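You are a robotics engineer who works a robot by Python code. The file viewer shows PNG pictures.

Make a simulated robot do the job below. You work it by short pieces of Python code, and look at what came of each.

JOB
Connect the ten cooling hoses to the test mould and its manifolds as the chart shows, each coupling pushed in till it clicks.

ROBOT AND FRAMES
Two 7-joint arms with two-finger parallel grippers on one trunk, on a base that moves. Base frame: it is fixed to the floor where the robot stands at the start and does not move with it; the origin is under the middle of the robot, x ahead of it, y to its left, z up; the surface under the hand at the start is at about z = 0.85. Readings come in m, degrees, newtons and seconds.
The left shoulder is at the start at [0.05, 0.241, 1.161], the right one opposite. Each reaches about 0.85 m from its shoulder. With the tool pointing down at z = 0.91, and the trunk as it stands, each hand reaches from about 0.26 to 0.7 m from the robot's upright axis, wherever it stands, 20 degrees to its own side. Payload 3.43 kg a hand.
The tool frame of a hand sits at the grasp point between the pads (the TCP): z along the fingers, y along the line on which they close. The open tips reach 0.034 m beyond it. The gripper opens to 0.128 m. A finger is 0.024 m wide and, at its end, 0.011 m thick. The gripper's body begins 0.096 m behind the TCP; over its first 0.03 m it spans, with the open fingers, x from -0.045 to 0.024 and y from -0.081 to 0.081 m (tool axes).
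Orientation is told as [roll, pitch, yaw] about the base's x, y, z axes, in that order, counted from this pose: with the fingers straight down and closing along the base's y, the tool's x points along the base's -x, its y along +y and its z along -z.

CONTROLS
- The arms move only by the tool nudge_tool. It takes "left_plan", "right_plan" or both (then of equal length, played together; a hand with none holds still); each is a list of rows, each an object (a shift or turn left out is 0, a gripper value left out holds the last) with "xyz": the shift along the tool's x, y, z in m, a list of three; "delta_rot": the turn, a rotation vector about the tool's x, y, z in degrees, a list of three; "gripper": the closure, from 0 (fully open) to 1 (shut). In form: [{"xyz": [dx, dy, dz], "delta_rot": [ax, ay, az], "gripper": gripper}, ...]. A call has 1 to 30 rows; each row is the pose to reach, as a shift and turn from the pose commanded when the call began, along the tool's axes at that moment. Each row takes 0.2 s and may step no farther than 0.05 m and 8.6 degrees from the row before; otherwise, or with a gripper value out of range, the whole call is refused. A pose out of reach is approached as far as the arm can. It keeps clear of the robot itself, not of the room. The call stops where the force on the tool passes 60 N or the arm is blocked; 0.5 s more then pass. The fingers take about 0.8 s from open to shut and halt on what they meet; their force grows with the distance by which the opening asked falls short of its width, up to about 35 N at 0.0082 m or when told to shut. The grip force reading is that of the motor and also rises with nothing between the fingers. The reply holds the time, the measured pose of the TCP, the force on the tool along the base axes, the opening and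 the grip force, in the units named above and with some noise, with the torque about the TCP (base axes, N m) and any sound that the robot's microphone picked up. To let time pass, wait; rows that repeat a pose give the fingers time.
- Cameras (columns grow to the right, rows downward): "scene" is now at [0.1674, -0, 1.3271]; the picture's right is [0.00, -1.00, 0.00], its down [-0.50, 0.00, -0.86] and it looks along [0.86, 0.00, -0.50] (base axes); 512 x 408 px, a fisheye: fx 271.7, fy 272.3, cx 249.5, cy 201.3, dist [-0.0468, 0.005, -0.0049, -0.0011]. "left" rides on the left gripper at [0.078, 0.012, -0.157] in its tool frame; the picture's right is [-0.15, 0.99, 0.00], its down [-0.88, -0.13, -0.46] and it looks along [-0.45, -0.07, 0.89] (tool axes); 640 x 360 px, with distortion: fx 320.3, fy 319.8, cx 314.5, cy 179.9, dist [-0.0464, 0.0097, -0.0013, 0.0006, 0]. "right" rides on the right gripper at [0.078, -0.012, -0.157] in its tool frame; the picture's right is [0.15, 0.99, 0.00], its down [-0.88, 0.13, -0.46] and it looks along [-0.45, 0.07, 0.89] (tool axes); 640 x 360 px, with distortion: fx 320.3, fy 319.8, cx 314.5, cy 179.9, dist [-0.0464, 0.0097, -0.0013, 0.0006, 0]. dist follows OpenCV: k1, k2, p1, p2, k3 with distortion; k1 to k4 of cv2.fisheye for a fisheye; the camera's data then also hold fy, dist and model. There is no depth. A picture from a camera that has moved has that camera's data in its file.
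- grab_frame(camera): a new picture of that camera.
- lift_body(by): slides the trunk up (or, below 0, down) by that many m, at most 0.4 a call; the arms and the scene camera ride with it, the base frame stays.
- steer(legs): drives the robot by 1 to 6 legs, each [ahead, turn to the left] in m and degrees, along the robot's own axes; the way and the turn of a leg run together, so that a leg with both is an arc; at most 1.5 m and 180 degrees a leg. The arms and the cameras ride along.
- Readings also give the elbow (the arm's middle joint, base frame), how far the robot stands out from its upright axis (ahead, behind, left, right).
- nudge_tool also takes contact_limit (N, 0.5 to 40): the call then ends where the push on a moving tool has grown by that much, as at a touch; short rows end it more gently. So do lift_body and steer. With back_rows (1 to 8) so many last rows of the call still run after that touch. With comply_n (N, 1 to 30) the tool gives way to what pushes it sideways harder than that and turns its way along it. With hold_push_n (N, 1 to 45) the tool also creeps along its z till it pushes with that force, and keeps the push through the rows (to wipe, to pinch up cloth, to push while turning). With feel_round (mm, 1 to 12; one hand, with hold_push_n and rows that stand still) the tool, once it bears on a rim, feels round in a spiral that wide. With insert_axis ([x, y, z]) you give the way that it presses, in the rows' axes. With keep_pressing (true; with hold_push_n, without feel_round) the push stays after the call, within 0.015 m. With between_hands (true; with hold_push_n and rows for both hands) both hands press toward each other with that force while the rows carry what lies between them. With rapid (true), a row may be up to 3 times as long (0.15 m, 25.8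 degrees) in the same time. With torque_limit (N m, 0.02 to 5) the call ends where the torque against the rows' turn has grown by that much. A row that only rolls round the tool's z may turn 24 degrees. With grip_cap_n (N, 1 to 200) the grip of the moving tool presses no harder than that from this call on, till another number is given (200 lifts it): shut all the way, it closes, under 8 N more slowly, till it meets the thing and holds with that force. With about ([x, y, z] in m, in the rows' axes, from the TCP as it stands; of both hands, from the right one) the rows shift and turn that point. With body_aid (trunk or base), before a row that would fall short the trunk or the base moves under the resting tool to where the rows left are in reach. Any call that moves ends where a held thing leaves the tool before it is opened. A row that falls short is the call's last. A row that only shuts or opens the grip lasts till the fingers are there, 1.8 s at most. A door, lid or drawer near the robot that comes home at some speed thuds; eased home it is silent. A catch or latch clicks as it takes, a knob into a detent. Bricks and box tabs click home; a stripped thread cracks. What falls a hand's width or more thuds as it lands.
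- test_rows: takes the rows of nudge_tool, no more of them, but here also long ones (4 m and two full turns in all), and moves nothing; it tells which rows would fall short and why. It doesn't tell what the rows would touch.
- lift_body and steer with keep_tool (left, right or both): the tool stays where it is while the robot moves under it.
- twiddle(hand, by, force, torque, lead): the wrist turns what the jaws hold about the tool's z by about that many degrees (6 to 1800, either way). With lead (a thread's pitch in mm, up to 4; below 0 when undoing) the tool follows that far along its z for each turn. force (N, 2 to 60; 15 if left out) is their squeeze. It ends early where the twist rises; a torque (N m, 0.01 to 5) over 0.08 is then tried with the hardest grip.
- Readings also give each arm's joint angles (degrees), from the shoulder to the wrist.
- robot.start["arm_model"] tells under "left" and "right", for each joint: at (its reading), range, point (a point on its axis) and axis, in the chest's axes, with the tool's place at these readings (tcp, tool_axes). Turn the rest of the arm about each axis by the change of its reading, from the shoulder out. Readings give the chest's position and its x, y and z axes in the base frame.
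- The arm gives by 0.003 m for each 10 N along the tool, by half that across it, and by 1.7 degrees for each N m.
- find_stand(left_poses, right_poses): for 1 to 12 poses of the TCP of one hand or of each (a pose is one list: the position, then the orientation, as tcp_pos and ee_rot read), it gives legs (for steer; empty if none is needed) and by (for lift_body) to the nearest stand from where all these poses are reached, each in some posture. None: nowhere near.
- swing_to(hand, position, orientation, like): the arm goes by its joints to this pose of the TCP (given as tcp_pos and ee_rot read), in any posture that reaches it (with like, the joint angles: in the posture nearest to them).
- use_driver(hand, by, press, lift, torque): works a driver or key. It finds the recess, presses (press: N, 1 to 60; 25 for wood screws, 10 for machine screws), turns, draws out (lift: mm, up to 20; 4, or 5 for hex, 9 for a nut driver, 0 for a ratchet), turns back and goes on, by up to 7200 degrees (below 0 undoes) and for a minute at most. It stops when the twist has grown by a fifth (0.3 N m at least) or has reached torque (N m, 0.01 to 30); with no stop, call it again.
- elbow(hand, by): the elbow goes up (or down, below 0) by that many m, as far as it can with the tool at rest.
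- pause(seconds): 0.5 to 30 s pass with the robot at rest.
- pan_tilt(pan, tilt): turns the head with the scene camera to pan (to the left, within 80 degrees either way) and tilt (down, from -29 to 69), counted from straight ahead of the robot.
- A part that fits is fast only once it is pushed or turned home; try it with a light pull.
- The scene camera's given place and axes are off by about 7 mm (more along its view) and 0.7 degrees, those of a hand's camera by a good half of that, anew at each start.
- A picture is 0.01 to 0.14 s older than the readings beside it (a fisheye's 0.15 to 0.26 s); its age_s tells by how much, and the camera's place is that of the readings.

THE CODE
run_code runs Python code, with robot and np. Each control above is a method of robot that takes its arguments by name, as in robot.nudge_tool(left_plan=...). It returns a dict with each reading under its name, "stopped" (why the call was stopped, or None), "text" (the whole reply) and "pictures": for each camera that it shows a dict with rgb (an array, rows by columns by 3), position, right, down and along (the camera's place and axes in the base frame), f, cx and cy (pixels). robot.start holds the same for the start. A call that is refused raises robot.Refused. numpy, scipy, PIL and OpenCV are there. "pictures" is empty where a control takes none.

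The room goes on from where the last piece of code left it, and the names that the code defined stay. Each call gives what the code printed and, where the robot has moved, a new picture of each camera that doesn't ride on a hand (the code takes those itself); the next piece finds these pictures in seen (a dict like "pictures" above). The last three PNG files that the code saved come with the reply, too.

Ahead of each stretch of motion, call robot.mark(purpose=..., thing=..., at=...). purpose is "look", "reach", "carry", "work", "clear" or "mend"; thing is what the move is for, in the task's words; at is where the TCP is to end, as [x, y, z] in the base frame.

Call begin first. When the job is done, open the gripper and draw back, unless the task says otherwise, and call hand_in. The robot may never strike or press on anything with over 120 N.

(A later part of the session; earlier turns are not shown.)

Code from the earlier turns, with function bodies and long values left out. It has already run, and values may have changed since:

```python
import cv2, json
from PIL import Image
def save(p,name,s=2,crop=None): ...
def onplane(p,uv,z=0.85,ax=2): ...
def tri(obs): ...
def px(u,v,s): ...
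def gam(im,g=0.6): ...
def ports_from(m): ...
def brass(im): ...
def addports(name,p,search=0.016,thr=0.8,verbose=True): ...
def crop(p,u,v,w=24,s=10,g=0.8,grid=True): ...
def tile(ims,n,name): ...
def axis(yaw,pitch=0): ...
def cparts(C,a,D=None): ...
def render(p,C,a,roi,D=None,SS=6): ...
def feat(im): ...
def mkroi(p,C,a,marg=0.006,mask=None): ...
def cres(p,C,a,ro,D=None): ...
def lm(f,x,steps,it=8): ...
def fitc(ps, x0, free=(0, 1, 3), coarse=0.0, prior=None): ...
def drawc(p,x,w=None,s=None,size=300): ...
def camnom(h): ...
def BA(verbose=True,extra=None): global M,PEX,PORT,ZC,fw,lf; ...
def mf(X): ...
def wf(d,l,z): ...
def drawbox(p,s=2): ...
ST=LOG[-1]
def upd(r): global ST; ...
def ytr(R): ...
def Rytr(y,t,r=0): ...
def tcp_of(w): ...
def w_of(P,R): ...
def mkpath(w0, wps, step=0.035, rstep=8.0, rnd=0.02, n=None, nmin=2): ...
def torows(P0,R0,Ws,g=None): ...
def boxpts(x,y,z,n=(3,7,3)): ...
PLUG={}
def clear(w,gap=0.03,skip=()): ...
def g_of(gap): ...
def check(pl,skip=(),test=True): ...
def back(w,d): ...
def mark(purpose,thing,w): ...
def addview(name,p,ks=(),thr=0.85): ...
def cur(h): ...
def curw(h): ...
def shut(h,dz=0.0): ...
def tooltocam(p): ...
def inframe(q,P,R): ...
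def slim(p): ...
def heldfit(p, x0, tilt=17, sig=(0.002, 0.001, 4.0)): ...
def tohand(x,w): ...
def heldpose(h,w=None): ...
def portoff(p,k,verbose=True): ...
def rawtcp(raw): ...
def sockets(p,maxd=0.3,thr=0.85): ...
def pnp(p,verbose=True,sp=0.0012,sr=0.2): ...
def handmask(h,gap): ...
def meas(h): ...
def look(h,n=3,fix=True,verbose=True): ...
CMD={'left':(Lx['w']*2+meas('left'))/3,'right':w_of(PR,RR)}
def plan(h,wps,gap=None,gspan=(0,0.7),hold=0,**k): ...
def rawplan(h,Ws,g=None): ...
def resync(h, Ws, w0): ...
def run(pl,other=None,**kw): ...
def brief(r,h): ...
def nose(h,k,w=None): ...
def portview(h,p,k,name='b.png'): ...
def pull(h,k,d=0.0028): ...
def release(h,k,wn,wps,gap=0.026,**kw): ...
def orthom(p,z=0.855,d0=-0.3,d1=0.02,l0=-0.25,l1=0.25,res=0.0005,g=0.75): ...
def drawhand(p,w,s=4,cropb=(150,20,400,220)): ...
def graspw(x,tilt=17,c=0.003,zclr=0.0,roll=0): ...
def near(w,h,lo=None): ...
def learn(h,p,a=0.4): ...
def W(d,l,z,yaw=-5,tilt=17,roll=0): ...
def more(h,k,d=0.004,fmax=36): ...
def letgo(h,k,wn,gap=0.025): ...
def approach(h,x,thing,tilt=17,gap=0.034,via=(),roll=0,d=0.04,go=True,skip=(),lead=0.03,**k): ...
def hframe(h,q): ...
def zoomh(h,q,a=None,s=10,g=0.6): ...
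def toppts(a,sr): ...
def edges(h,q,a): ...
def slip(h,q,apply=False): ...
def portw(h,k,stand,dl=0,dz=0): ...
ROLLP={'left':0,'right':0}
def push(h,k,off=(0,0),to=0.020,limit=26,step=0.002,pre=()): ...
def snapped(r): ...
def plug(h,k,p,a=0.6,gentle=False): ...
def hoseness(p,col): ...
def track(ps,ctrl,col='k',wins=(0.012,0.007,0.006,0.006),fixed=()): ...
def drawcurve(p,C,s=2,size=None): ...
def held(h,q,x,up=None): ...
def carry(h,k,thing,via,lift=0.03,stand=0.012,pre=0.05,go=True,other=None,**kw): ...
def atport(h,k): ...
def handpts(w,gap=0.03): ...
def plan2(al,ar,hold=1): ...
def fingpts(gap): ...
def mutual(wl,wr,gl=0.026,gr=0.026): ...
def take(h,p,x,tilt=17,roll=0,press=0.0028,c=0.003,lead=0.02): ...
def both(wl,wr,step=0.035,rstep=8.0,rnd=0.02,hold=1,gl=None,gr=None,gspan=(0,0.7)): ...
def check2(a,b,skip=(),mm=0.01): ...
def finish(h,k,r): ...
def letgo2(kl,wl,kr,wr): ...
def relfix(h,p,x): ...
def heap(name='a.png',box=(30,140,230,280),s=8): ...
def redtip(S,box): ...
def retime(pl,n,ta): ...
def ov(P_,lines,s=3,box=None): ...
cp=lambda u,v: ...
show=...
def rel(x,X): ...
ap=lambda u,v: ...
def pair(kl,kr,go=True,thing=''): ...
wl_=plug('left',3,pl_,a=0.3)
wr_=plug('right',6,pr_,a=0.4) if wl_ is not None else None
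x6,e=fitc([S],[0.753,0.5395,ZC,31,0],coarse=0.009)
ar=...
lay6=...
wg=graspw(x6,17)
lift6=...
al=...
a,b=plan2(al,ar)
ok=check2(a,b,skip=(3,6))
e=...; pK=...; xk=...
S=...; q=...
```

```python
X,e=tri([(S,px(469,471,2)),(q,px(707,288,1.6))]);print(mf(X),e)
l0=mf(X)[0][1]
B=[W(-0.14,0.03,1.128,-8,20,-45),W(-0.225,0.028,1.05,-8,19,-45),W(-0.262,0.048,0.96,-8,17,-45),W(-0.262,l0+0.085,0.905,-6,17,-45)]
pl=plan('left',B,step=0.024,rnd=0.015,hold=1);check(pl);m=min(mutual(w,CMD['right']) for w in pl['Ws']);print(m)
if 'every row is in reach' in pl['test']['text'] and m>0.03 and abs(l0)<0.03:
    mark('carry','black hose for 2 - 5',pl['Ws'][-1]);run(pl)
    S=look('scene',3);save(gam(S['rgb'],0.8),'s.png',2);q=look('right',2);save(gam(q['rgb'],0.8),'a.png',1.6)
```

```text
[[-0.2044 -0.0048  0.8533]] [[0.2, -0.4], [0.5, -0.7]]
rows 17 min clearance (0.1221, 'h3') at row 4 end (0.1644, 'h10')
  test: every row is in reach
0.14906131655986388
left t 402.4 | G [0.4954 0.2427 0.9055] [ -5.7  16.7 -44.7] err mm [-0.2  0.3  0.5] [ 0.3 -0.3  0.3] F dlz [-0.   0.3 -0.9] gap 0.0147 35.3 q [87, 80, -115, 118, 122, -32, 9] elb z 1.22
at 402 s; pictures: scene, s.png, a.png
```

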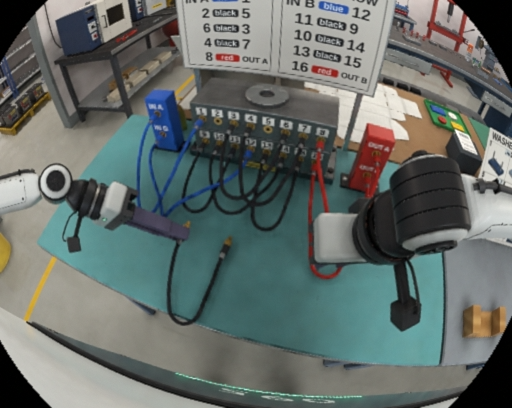

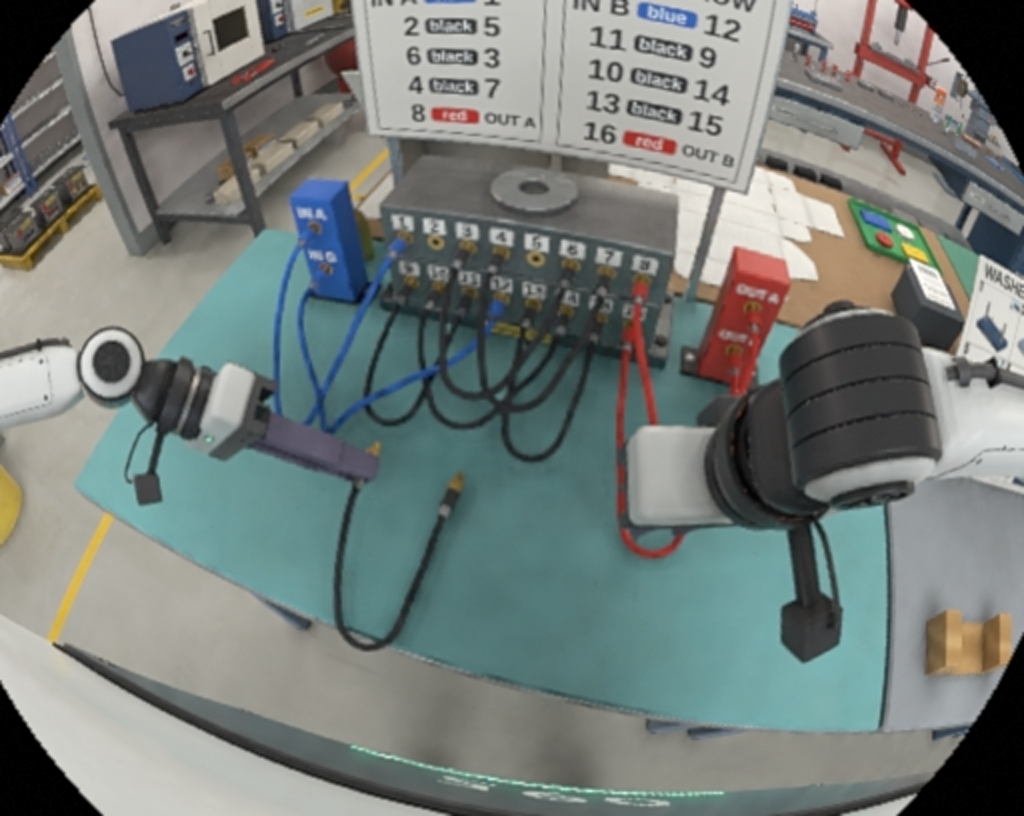

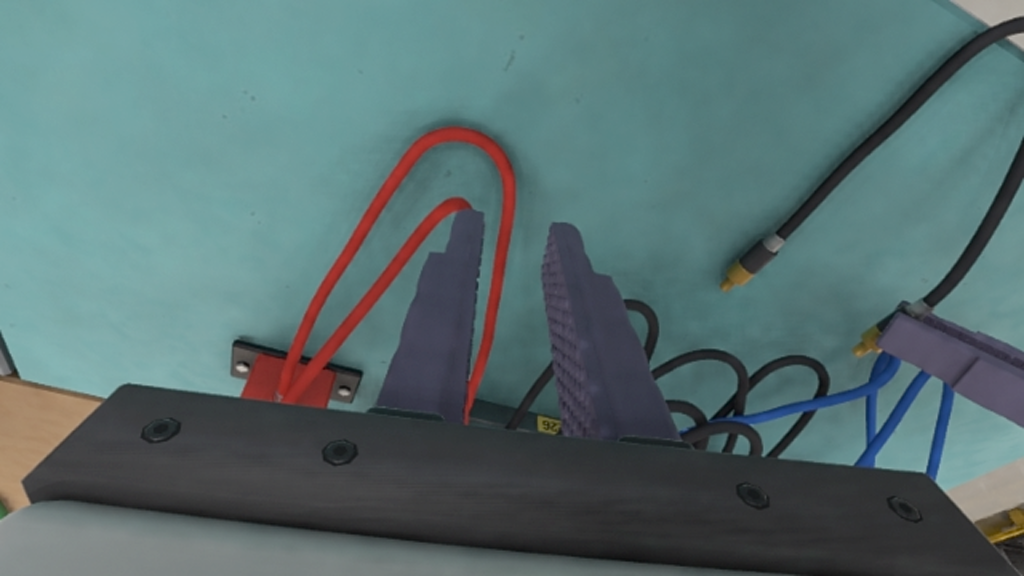

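```python
X=onplane(S,[px(451,498,2)],ZC)[0];xf,e=fitc([S,q],[X[0],X[1],ZC,-10,0],free=(0,1,2,3,4),coarse=0.003);print(xf,e,mf(xf[:3]))
xf,e=fitc([S,q],np.r_[xf[:2],ZC,xf[3],0]);print(xf,e)
wg=graspw(xf,17,roll=2);via=[back(wg,0.085)+[-0.005,-0.04,0,4,0,0]]
pl=plan('right',via+[back(wg,0.065),back(wg,0.04),wg],gap=0.027,hold=1);m=min(mutual(CMD['left'],w,0.015,0.027) for w in pl['Ws']);print(m);check(pl)
if m>0.015 and e<0.25 and 'every row is in reach' in pl['test']['text']:
    pK,xk,e=approach('right',xf,'other end of the black hose',tilt=17,roll=2,gap=0.027,via=via,lead=0.025)
```

```text
[ 0.5055  0.164   0.858  -8.0133  2.3122] 0.16238455000127908 [[-0.2453  0.0031  0.858 ]]
[ 0.5046  0.1629  0.8595 -6.3912  0.    ] 0.1667758120746085
0.033447169532998276
rows 11 min clearance (0.1472, 'h12') at row 9 end (0.1472, 'h12')
  test: every row is in reach
rows 10 min clearance (0.1563, 'h12') at row 8 end (0.1563, 'h12')
  test: every row is in reach
   at grasp (0.1472, 'h12')
right t 405.0 | G [0.4963 0.1633 0.8963] [-6.1 16.5  2.1] err mm [-0.1  0.7  0.6] [ 0.2 -0.5  0.1] F dlz [-0.6  0.  -0.3] gap 0.0267 0.1 q [75, -6, -91, 94, 59, -94, 106] elb z 1.15
   fit [ 0.5032  0.1652  0.8595 -7.6813  0.    ] 0.09 moved [-1.4  2.2  0.  -1.3  0. ]
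at 405 s; pictures: scene, a.png
```

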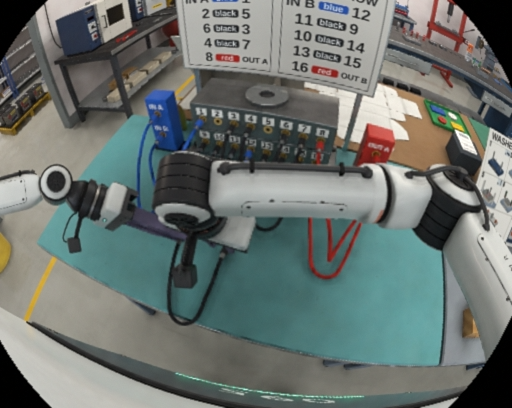

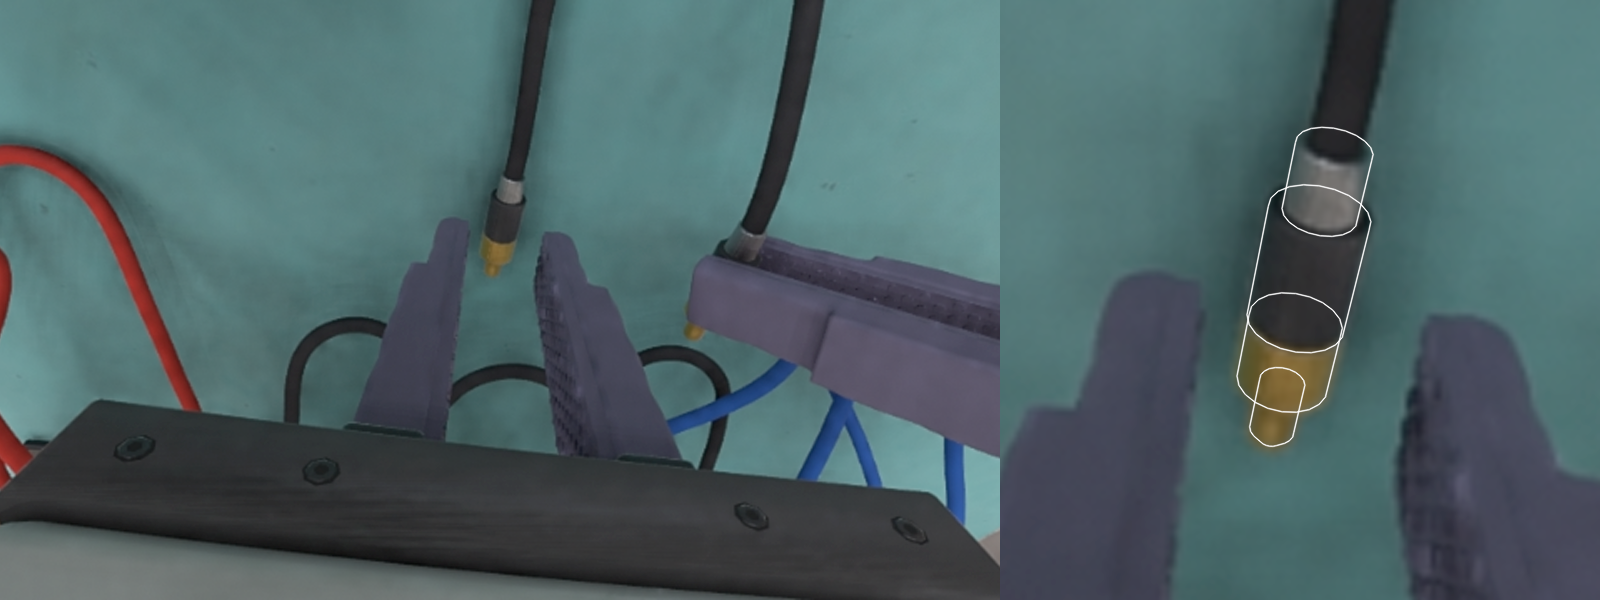

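```python
mark('reach','other end of the black hose',graspw(xk,17,roll=2))
q=take('right',pK,relfix('right',pK,xk),tilt=17,roll=2,press=0.0024)
ROLLP['left']=-14;ROLLP['right']=12
if 0.0135<ST['right_finger_gap']<0.016:
    if pair(2,5,thing='black hose for 2 - 5'):
        pl_=atport('left',2);Image.open('b.png').save('a.png');pr_=atport('right',5)
```

```text
right t 406.5 | G [0.5052 0.1648 0.8575] [-7.4 16.9  2.3] err mm [-2.   0.8  2.4] [ 0.3 -0.1  0.3] F dlz [-1.3  0.5  6.4] gap 0.0267 0.1 q [72, -6, -94, 90, 55, -90, 106] elb z 1.13
right t 407.3 | G [0.505  0.1626 0.8577] [-7.7 16.8  1.8] err mm [-2.2 -1.5  2.6] [-0.1 -0.2 -0.2] F dlz [-0.9 -2.5  7.9] gap 0.0146 35.1 q [72, -6, -94, 90, 55, -91, 106] elb z 1.13
   in hand [-0.0021  0.      0.0018  0.      0.    ] 0.11 | up by picture pose 0.0011
rows 16 min clearance (0.0127, 'p1') at row 14 end (0.0127, 'p1')
rows 16 min clearance (0.013, 'p6') at row 14 end (0.013, 'p6')
hands apart min 0.036 at row 0, end 0.036 grip points up to 0.119 apart
  test: every row is in reach
  at full push 0.039344552295750346 0.035799094973664944 (0.0062, 'mould') (0.0076, 'mould')
left t 410.8 | G [0.7175 0.2405 0.9831] [ -4.9  17.  -14. ] err mm [ 1.6 -1.5 -0.6] [ 0.1  0.  -0. ] F dlz [-0.1 -1.4 -1.1] gap 0.0147 34.6 q [102, 39, -109, 80, 104, -59, 34] elb z 1.28
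right t 410.8 | G [0.7043 0.1231 0.9836] [-5.2 17.1 11.9] err mm [ 0.2 -0.7 -1.1] [-0.2  0.1 -0.1] F dlz [0.8 0.5 0.3] gap 0.0146 35.0 q [82, 2, -76, 66, 65, -82, 70] elb z 1.19
pnp [5] res 0.020000000000000004 shift mm [ 0.2  0.5 -0.4] [0.07 0.01 0.05] G shift [ 0.2  0.8 -0.5]
   edges [131.8 148.2 174.4] model [132.3 149.4 176.1] shift [ 0.2 -0.1  0. ] -> along,up mm [ 0. -0.] pitch -0.3
   by picture: nose vs socket mm [-9.5 -1.1 -1.1] angles [  0.2   0.1 -14. ]
pnp [2] res 0.0 shift mm [0.1 0.  0.2] [ 0.02 -0.03 -0.01] G shift [0.2 0.  0.3]
   edges [129.8 145.8 171.5] model [130.5 147.  172.9] shift [ 0.4 -0.3  0. ] -> along,up mm [ 0. -0.] pitch -0.7
   by picture: nose vs socket mm [-11.6  -0.7  -0.2] angles [-0.2  0.1 11.9]
at 411 s; pictures: scene, a.png, b.png
```

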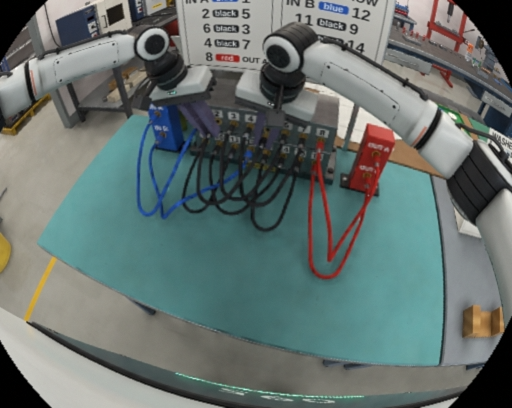

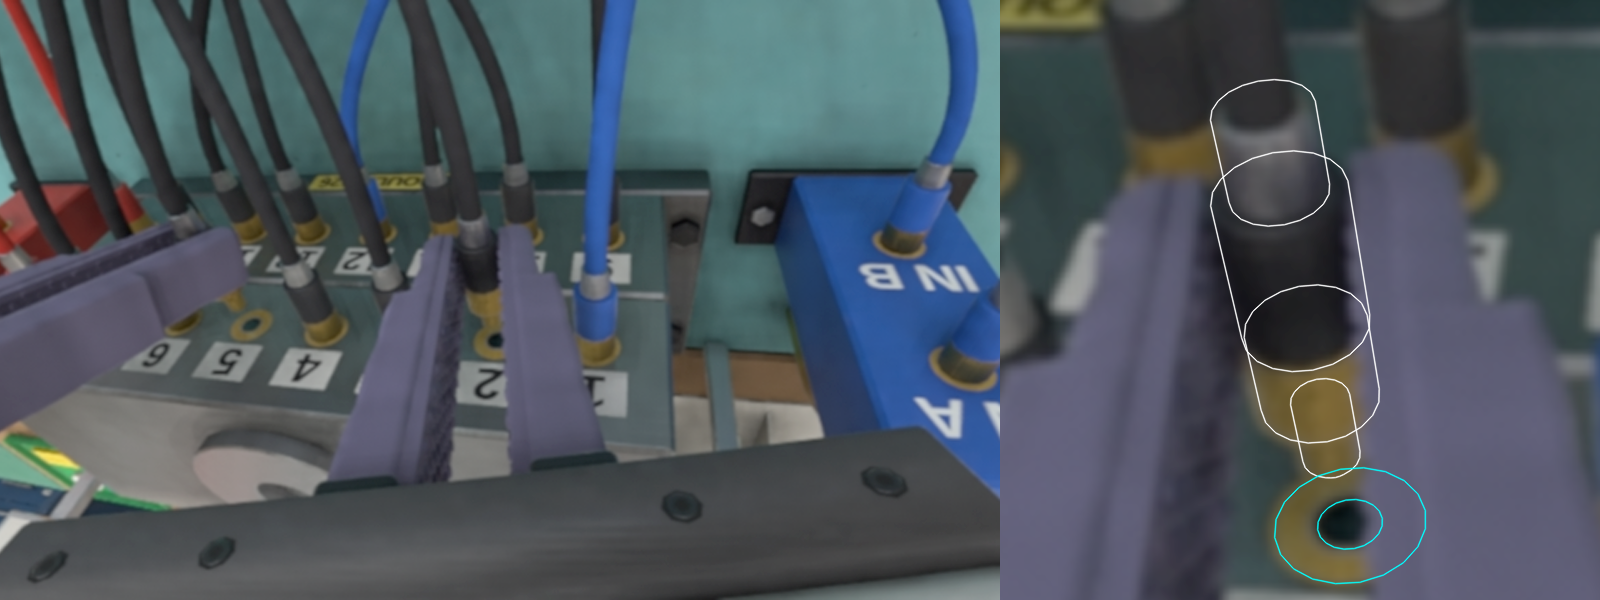

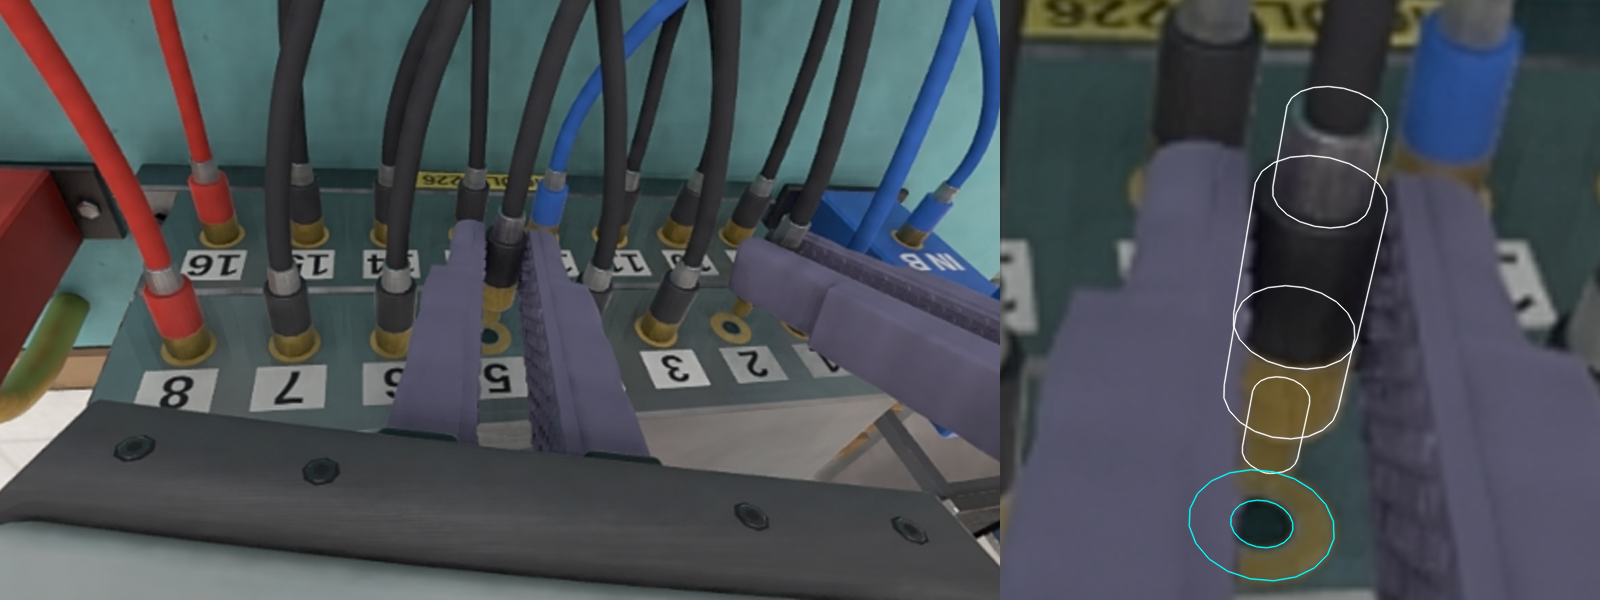

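```python
wl_=plug('left',2,pl_,a=0.7);Image.open('b.png').save('a.png')
wr_=plug('right',5,pr_,a=0.6) if wl_ is not None else None
print(wl_,wr_)
```

```text
left t 414.1 | G [0.7397 0.2407 0.9848] [ -5.  16. -14.] err mm [-8.   1.6  1.1] [-0. -1.  0.] F dlz [-13.3  -0.9   1.6] gap 0.0147 34.9 q [100, 34, -107, 71, 107, -62, 28] elb z 1.27
    ['heard: snap']
   nose vs socket mm [11.9  0.7  0.6] torque [0.0, 0.3, -0.09]
left t 414.8 | G [0.7393 0.2407 0.9836] [ -5.   17.5 -14.2] err mm [ 2.5  0.6 -0.1] [ 0.   0.5 -0.2] F dlz [ 7.7 -0.9 -1.7] gap 0.0147 35.6 q [102, 36, -110, 74, 107, -58, 30] elb z 1.28
   pull 7.7 N, nose [11.5  0.9  0.2]
pnp [5] res 0.0 shift mm [0.2 0.  0.1] [-0.01 -0.02  0.02] G shift [0.3 0.1 0.2]
   by picture: nose vs socket mm [12.1  0.8  0.2] angles [  0.1   0.5 -14.2]
right t 418.0 | G [0.7279 0.1222 0.9842] [-4.8 15.8 11.8] err mm [-8.1  1.2 -0.4] [ 0.2 -1.2 -0.2] F dlz [-17.5  -6.2   2. ] gap 0.0146 34.5 q [83, -1, -76, 56, 68, -80, 63] elb z 1.20
    ['heard: snap']
   nose vs socket mm [11.9  0.7 -1.1] torque [-0.08, 0.32, -0.07]
right t 418.7 | G [0.7275 0.1216 0.9833] [-4.6 17.1 12.2] err mm [ 2.4 -0.3 -1.4] [0.4 0.1 0.2] F dlz [ 3.8  3.  -0.8] gap 0.0146 35.2 q [83, 0, -76, 59, 66, -80, 65] elb z 1.19
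   pull 3.8 N, nose [11.5  0.1 -1.3]
   by picture: nose vs socket mm [11.8 -0.4 -1.5] angles [ 0.4  0.2 12.2]
[  0.7396   0.2399   0.9837  -5.0157  17.     -14.    ] [ 0.7278  0.1217  0.9847 -5.0157 17.     12.    ]
at 419 s; pictures: scene, a.png, b.png
```

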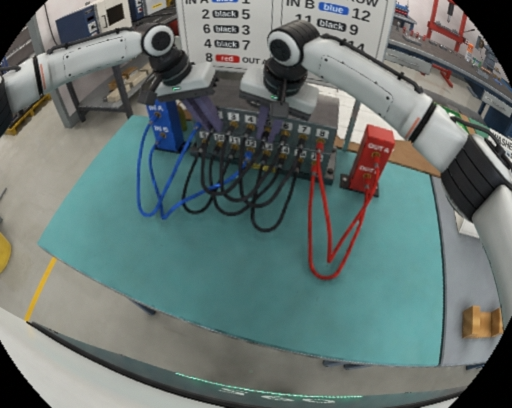

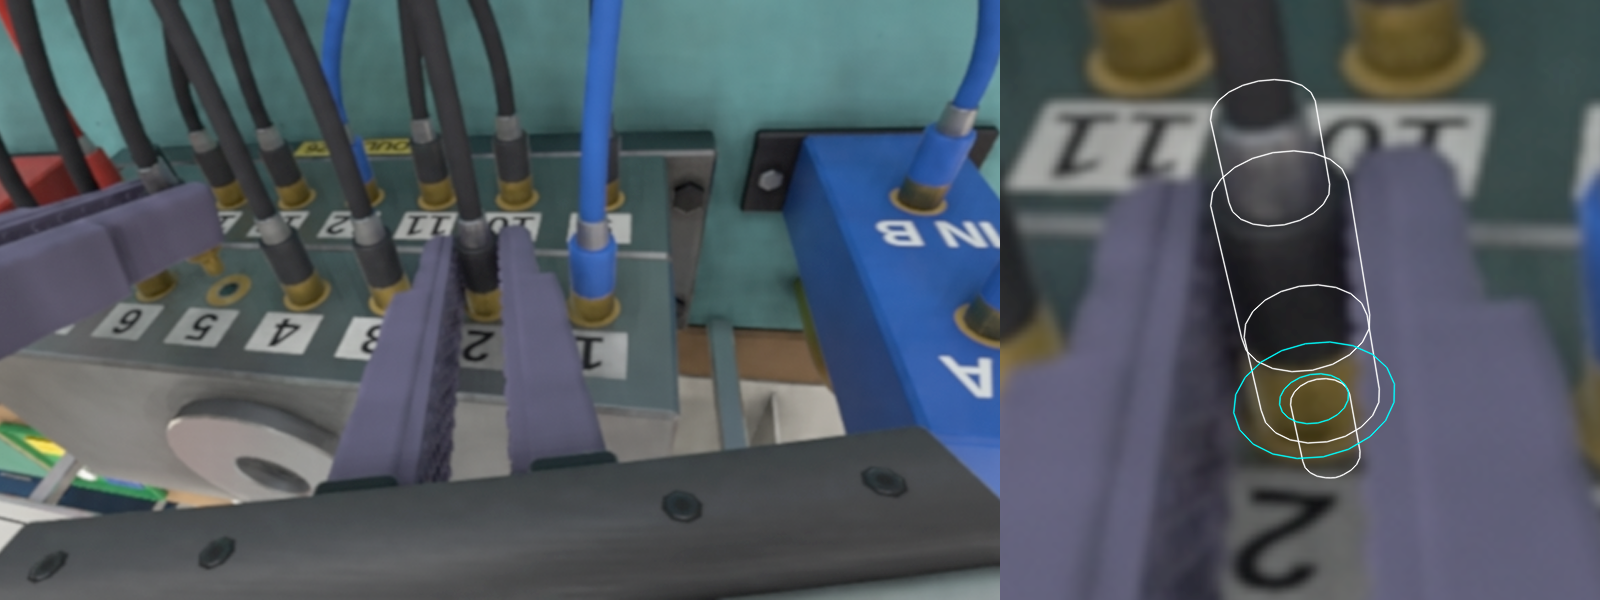

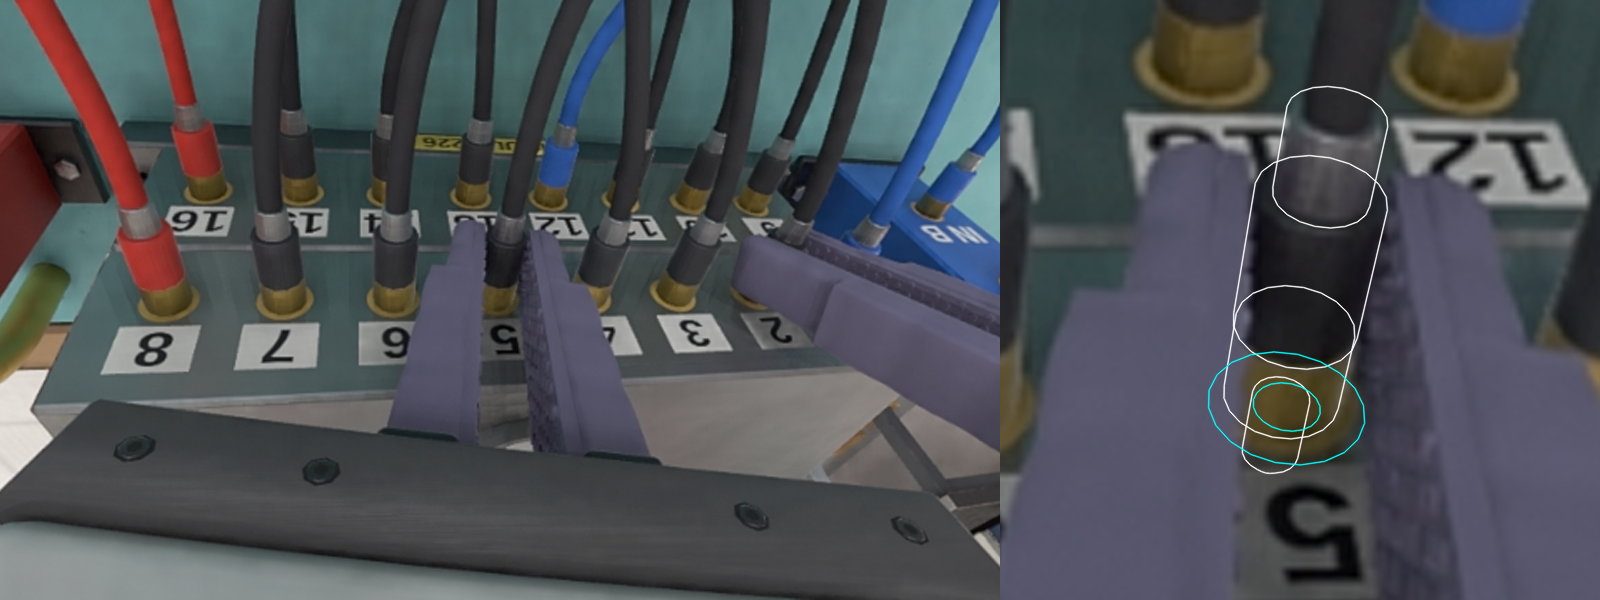

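```python
letgo2(2,wl_,5,wr_)
al=dict(wps=[back(wl_,0.045),back(wl_,0.075)+[-0.03,0.02,0,-2,0,3],W(-0.22,0.24,1.09,-15,20,0)],gap=0.125,gspan=(0.5,1.0))
ar=dict(wps=[back(wr_,0.045),back(wr_,0.075)+[-0.03,-0.03,0,2,0,-3],W(-0.22,-0.26,1.09,10,20,0)],gap=0.125,gspan=(0.5,1.0))
a,b=plan2(al,ar,hold=2);ok=check2(a,b,skip=(2,5))
if ok:
    mark('clear','the connected hoses',b['Ws'][-1]);run(a,b)
    S=look('scene',8);im=S['rgb'].astype(np.float32);sh=np.clip(im+0.8*(im-cv2.GaussianBlur(im,(0,0),1.2)),0,255).astype(np.uint8);save(gam(sh,0.8),'s.png',5,(120,0,410,290))
    ql=look('left',3);qr=look('right',3);save(gam(ql['rgb'][::-1,::-1].copy(),0.8),'a.png',2);save(gam(qr['rgb'][::-1,::-1].copy(),0.8),'b.png',2)
```

```text
left t 419.6 | G [0.7373 0.2415 0.9831] [ -5.   16.8 -14. ] err mm [-2.3  1.6 -0.6] [-0.  -0.2  0. ] F dlz [-0.1  0.6  0.1] gap 0.0246 0.1 q [102, 35, -110, 73, 107, -59, 29] elb z 1.28
right t 419.6 | G [0.7276 0.1215 0.9852] [-4.7 16.7 11.9] err mm [-0.2 -0.2  0.6] [ 0.3 -0.3 -0.1] F dlz [ 0.6 -0.9 -0.5] gap 0.0249 0.0 q [83, 0, -76, 58, 67, -80, 64] elb z 1.20
rows 15 min clearance (0.0071, 'p1') at row 1 end (0.1527, 'hIA')
rows 15 min clearance (0.0077, 'p6') at row 0 end (0.1528, 'hOA')
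hands apart min 0.039 at row 0, end 0.348 grip points up to 0.500 apart
  test: every row is in reach
left t 423.0 | G [0.5505 0.3999 1.0919] [-14.8  19.8  -0. ] err mm [-0.9  2.1  1.9] [ 0.2 -0.2 -0. ] F dlz [0.2 0.  1. ] gap 0.1251 0.1 q [126, 77, -108, 116, 97, -84, 23] elb z 1.28
right t 423.0 | G [ 0.508  -0.1003  1.0901] [10.2 19.8  0.2] err mm [ 0.3 -0.   0.1] [ 0.2 -0.2  0.2] F dlz [-0.5  0.3 -0.5] gap 0.125 0.0 q [93, 47, -68, 131, 88, -102, 73] elb z 1.25
at 423 s; pictures: scene, s.png, a.png, b.png
```

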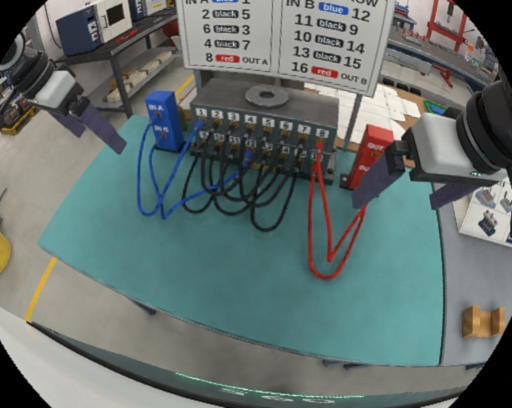

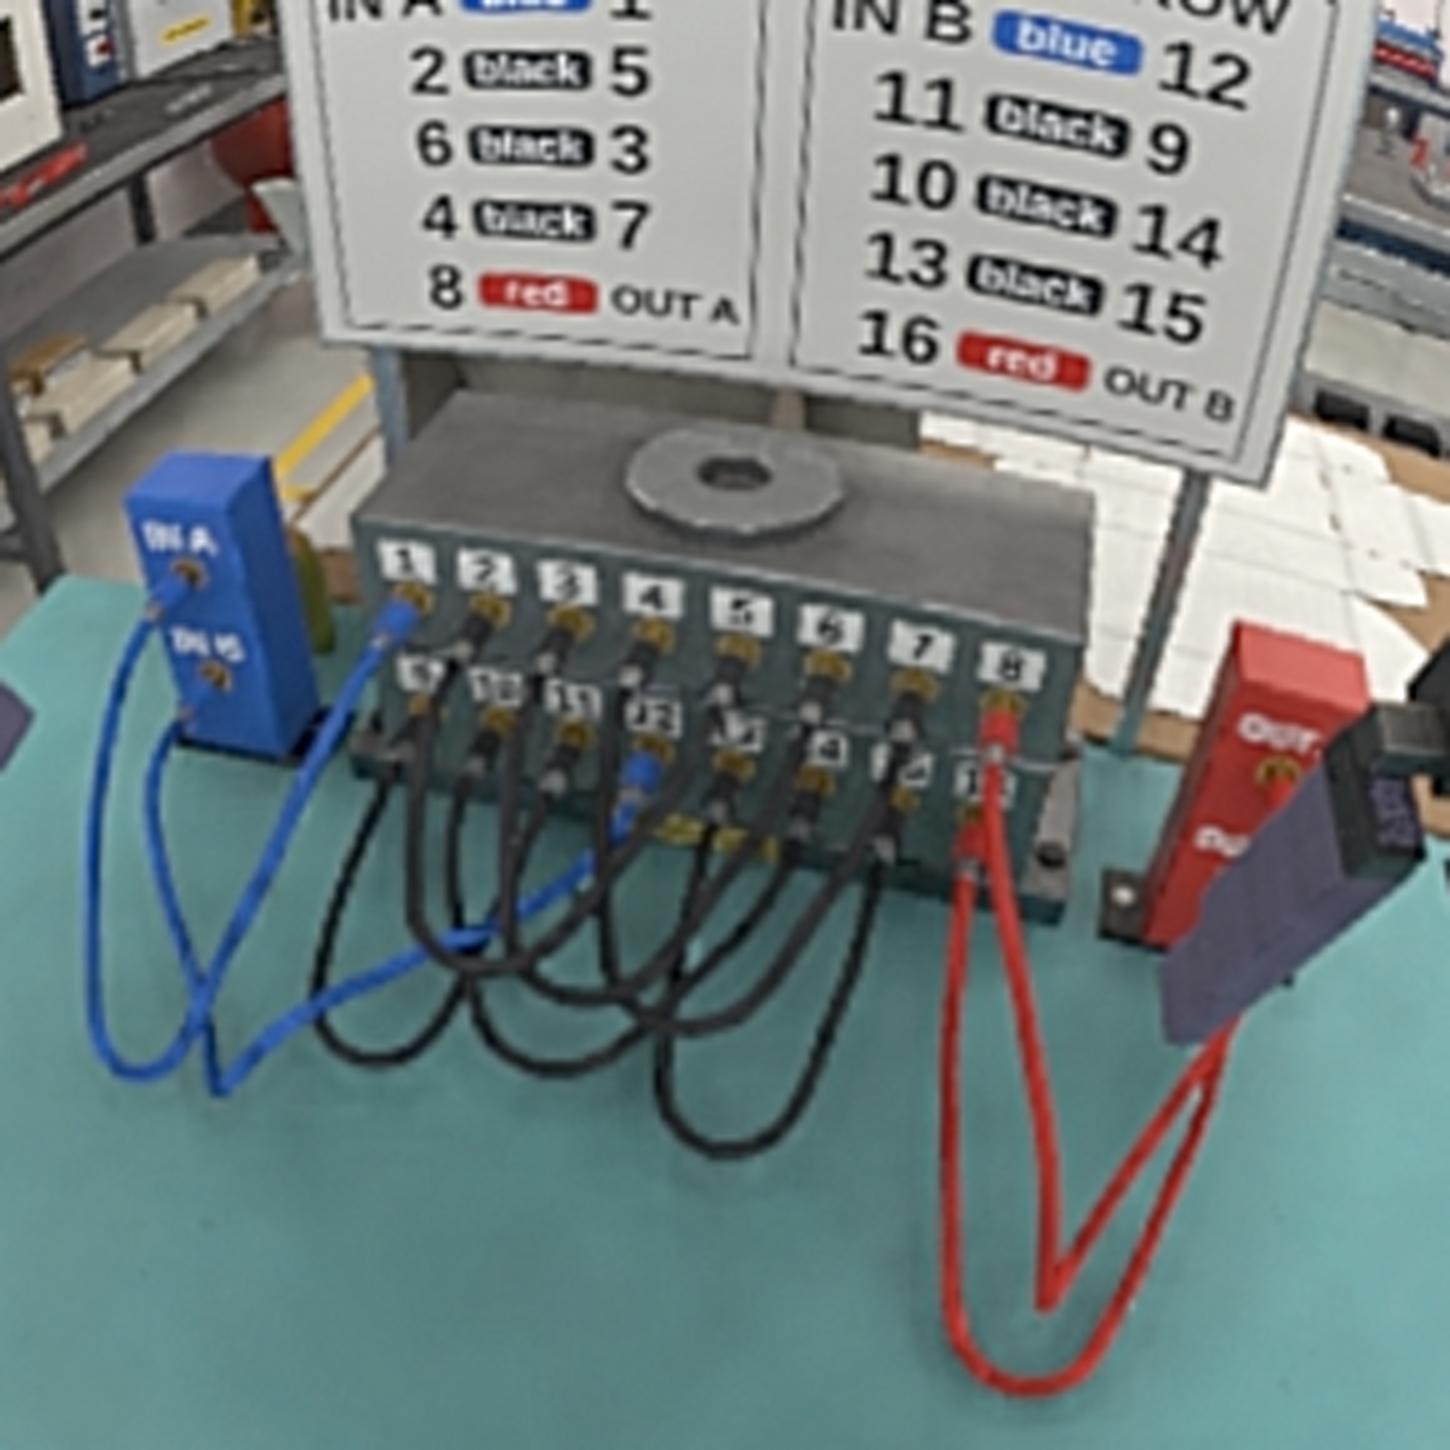

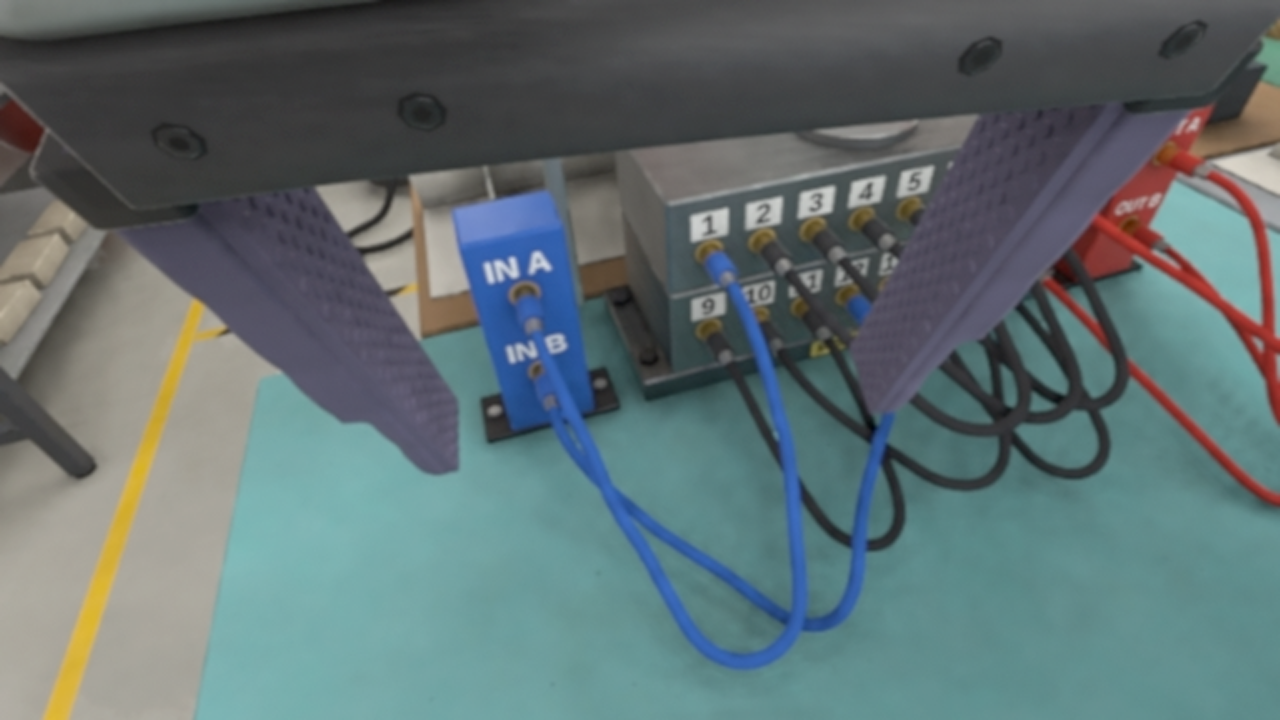

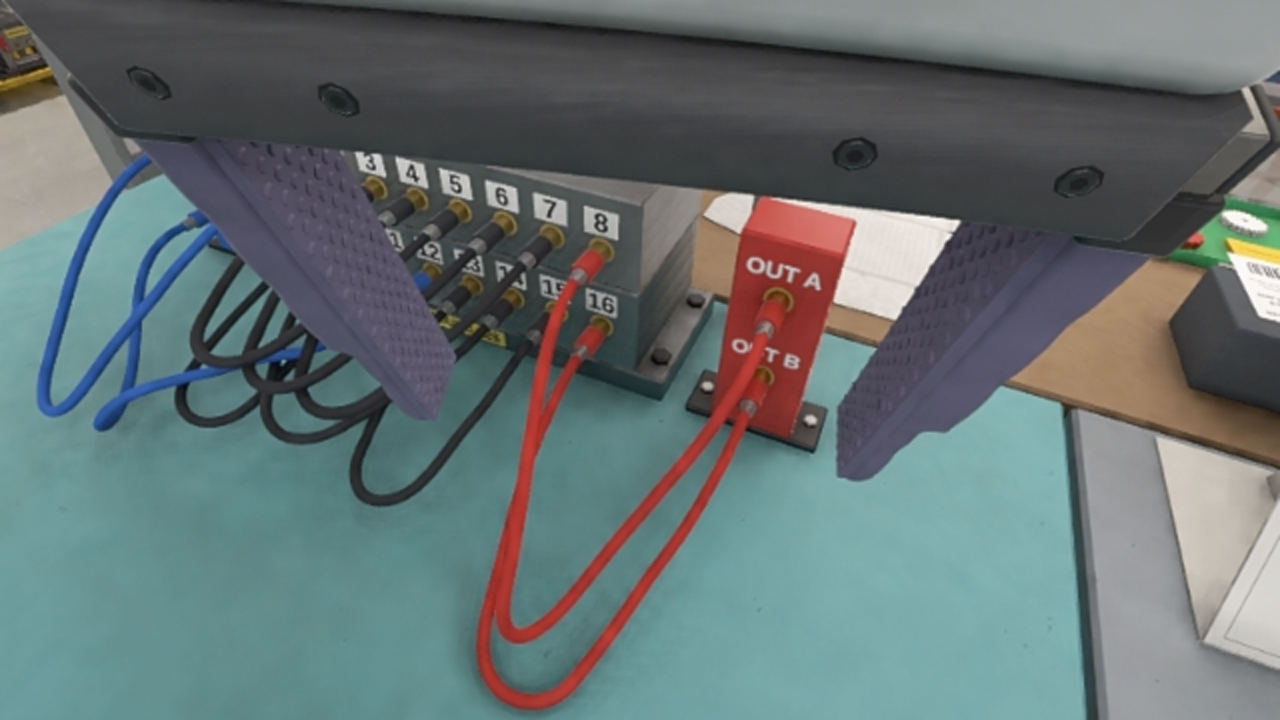

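Request:
hand_in()

```text
Handed in.
```

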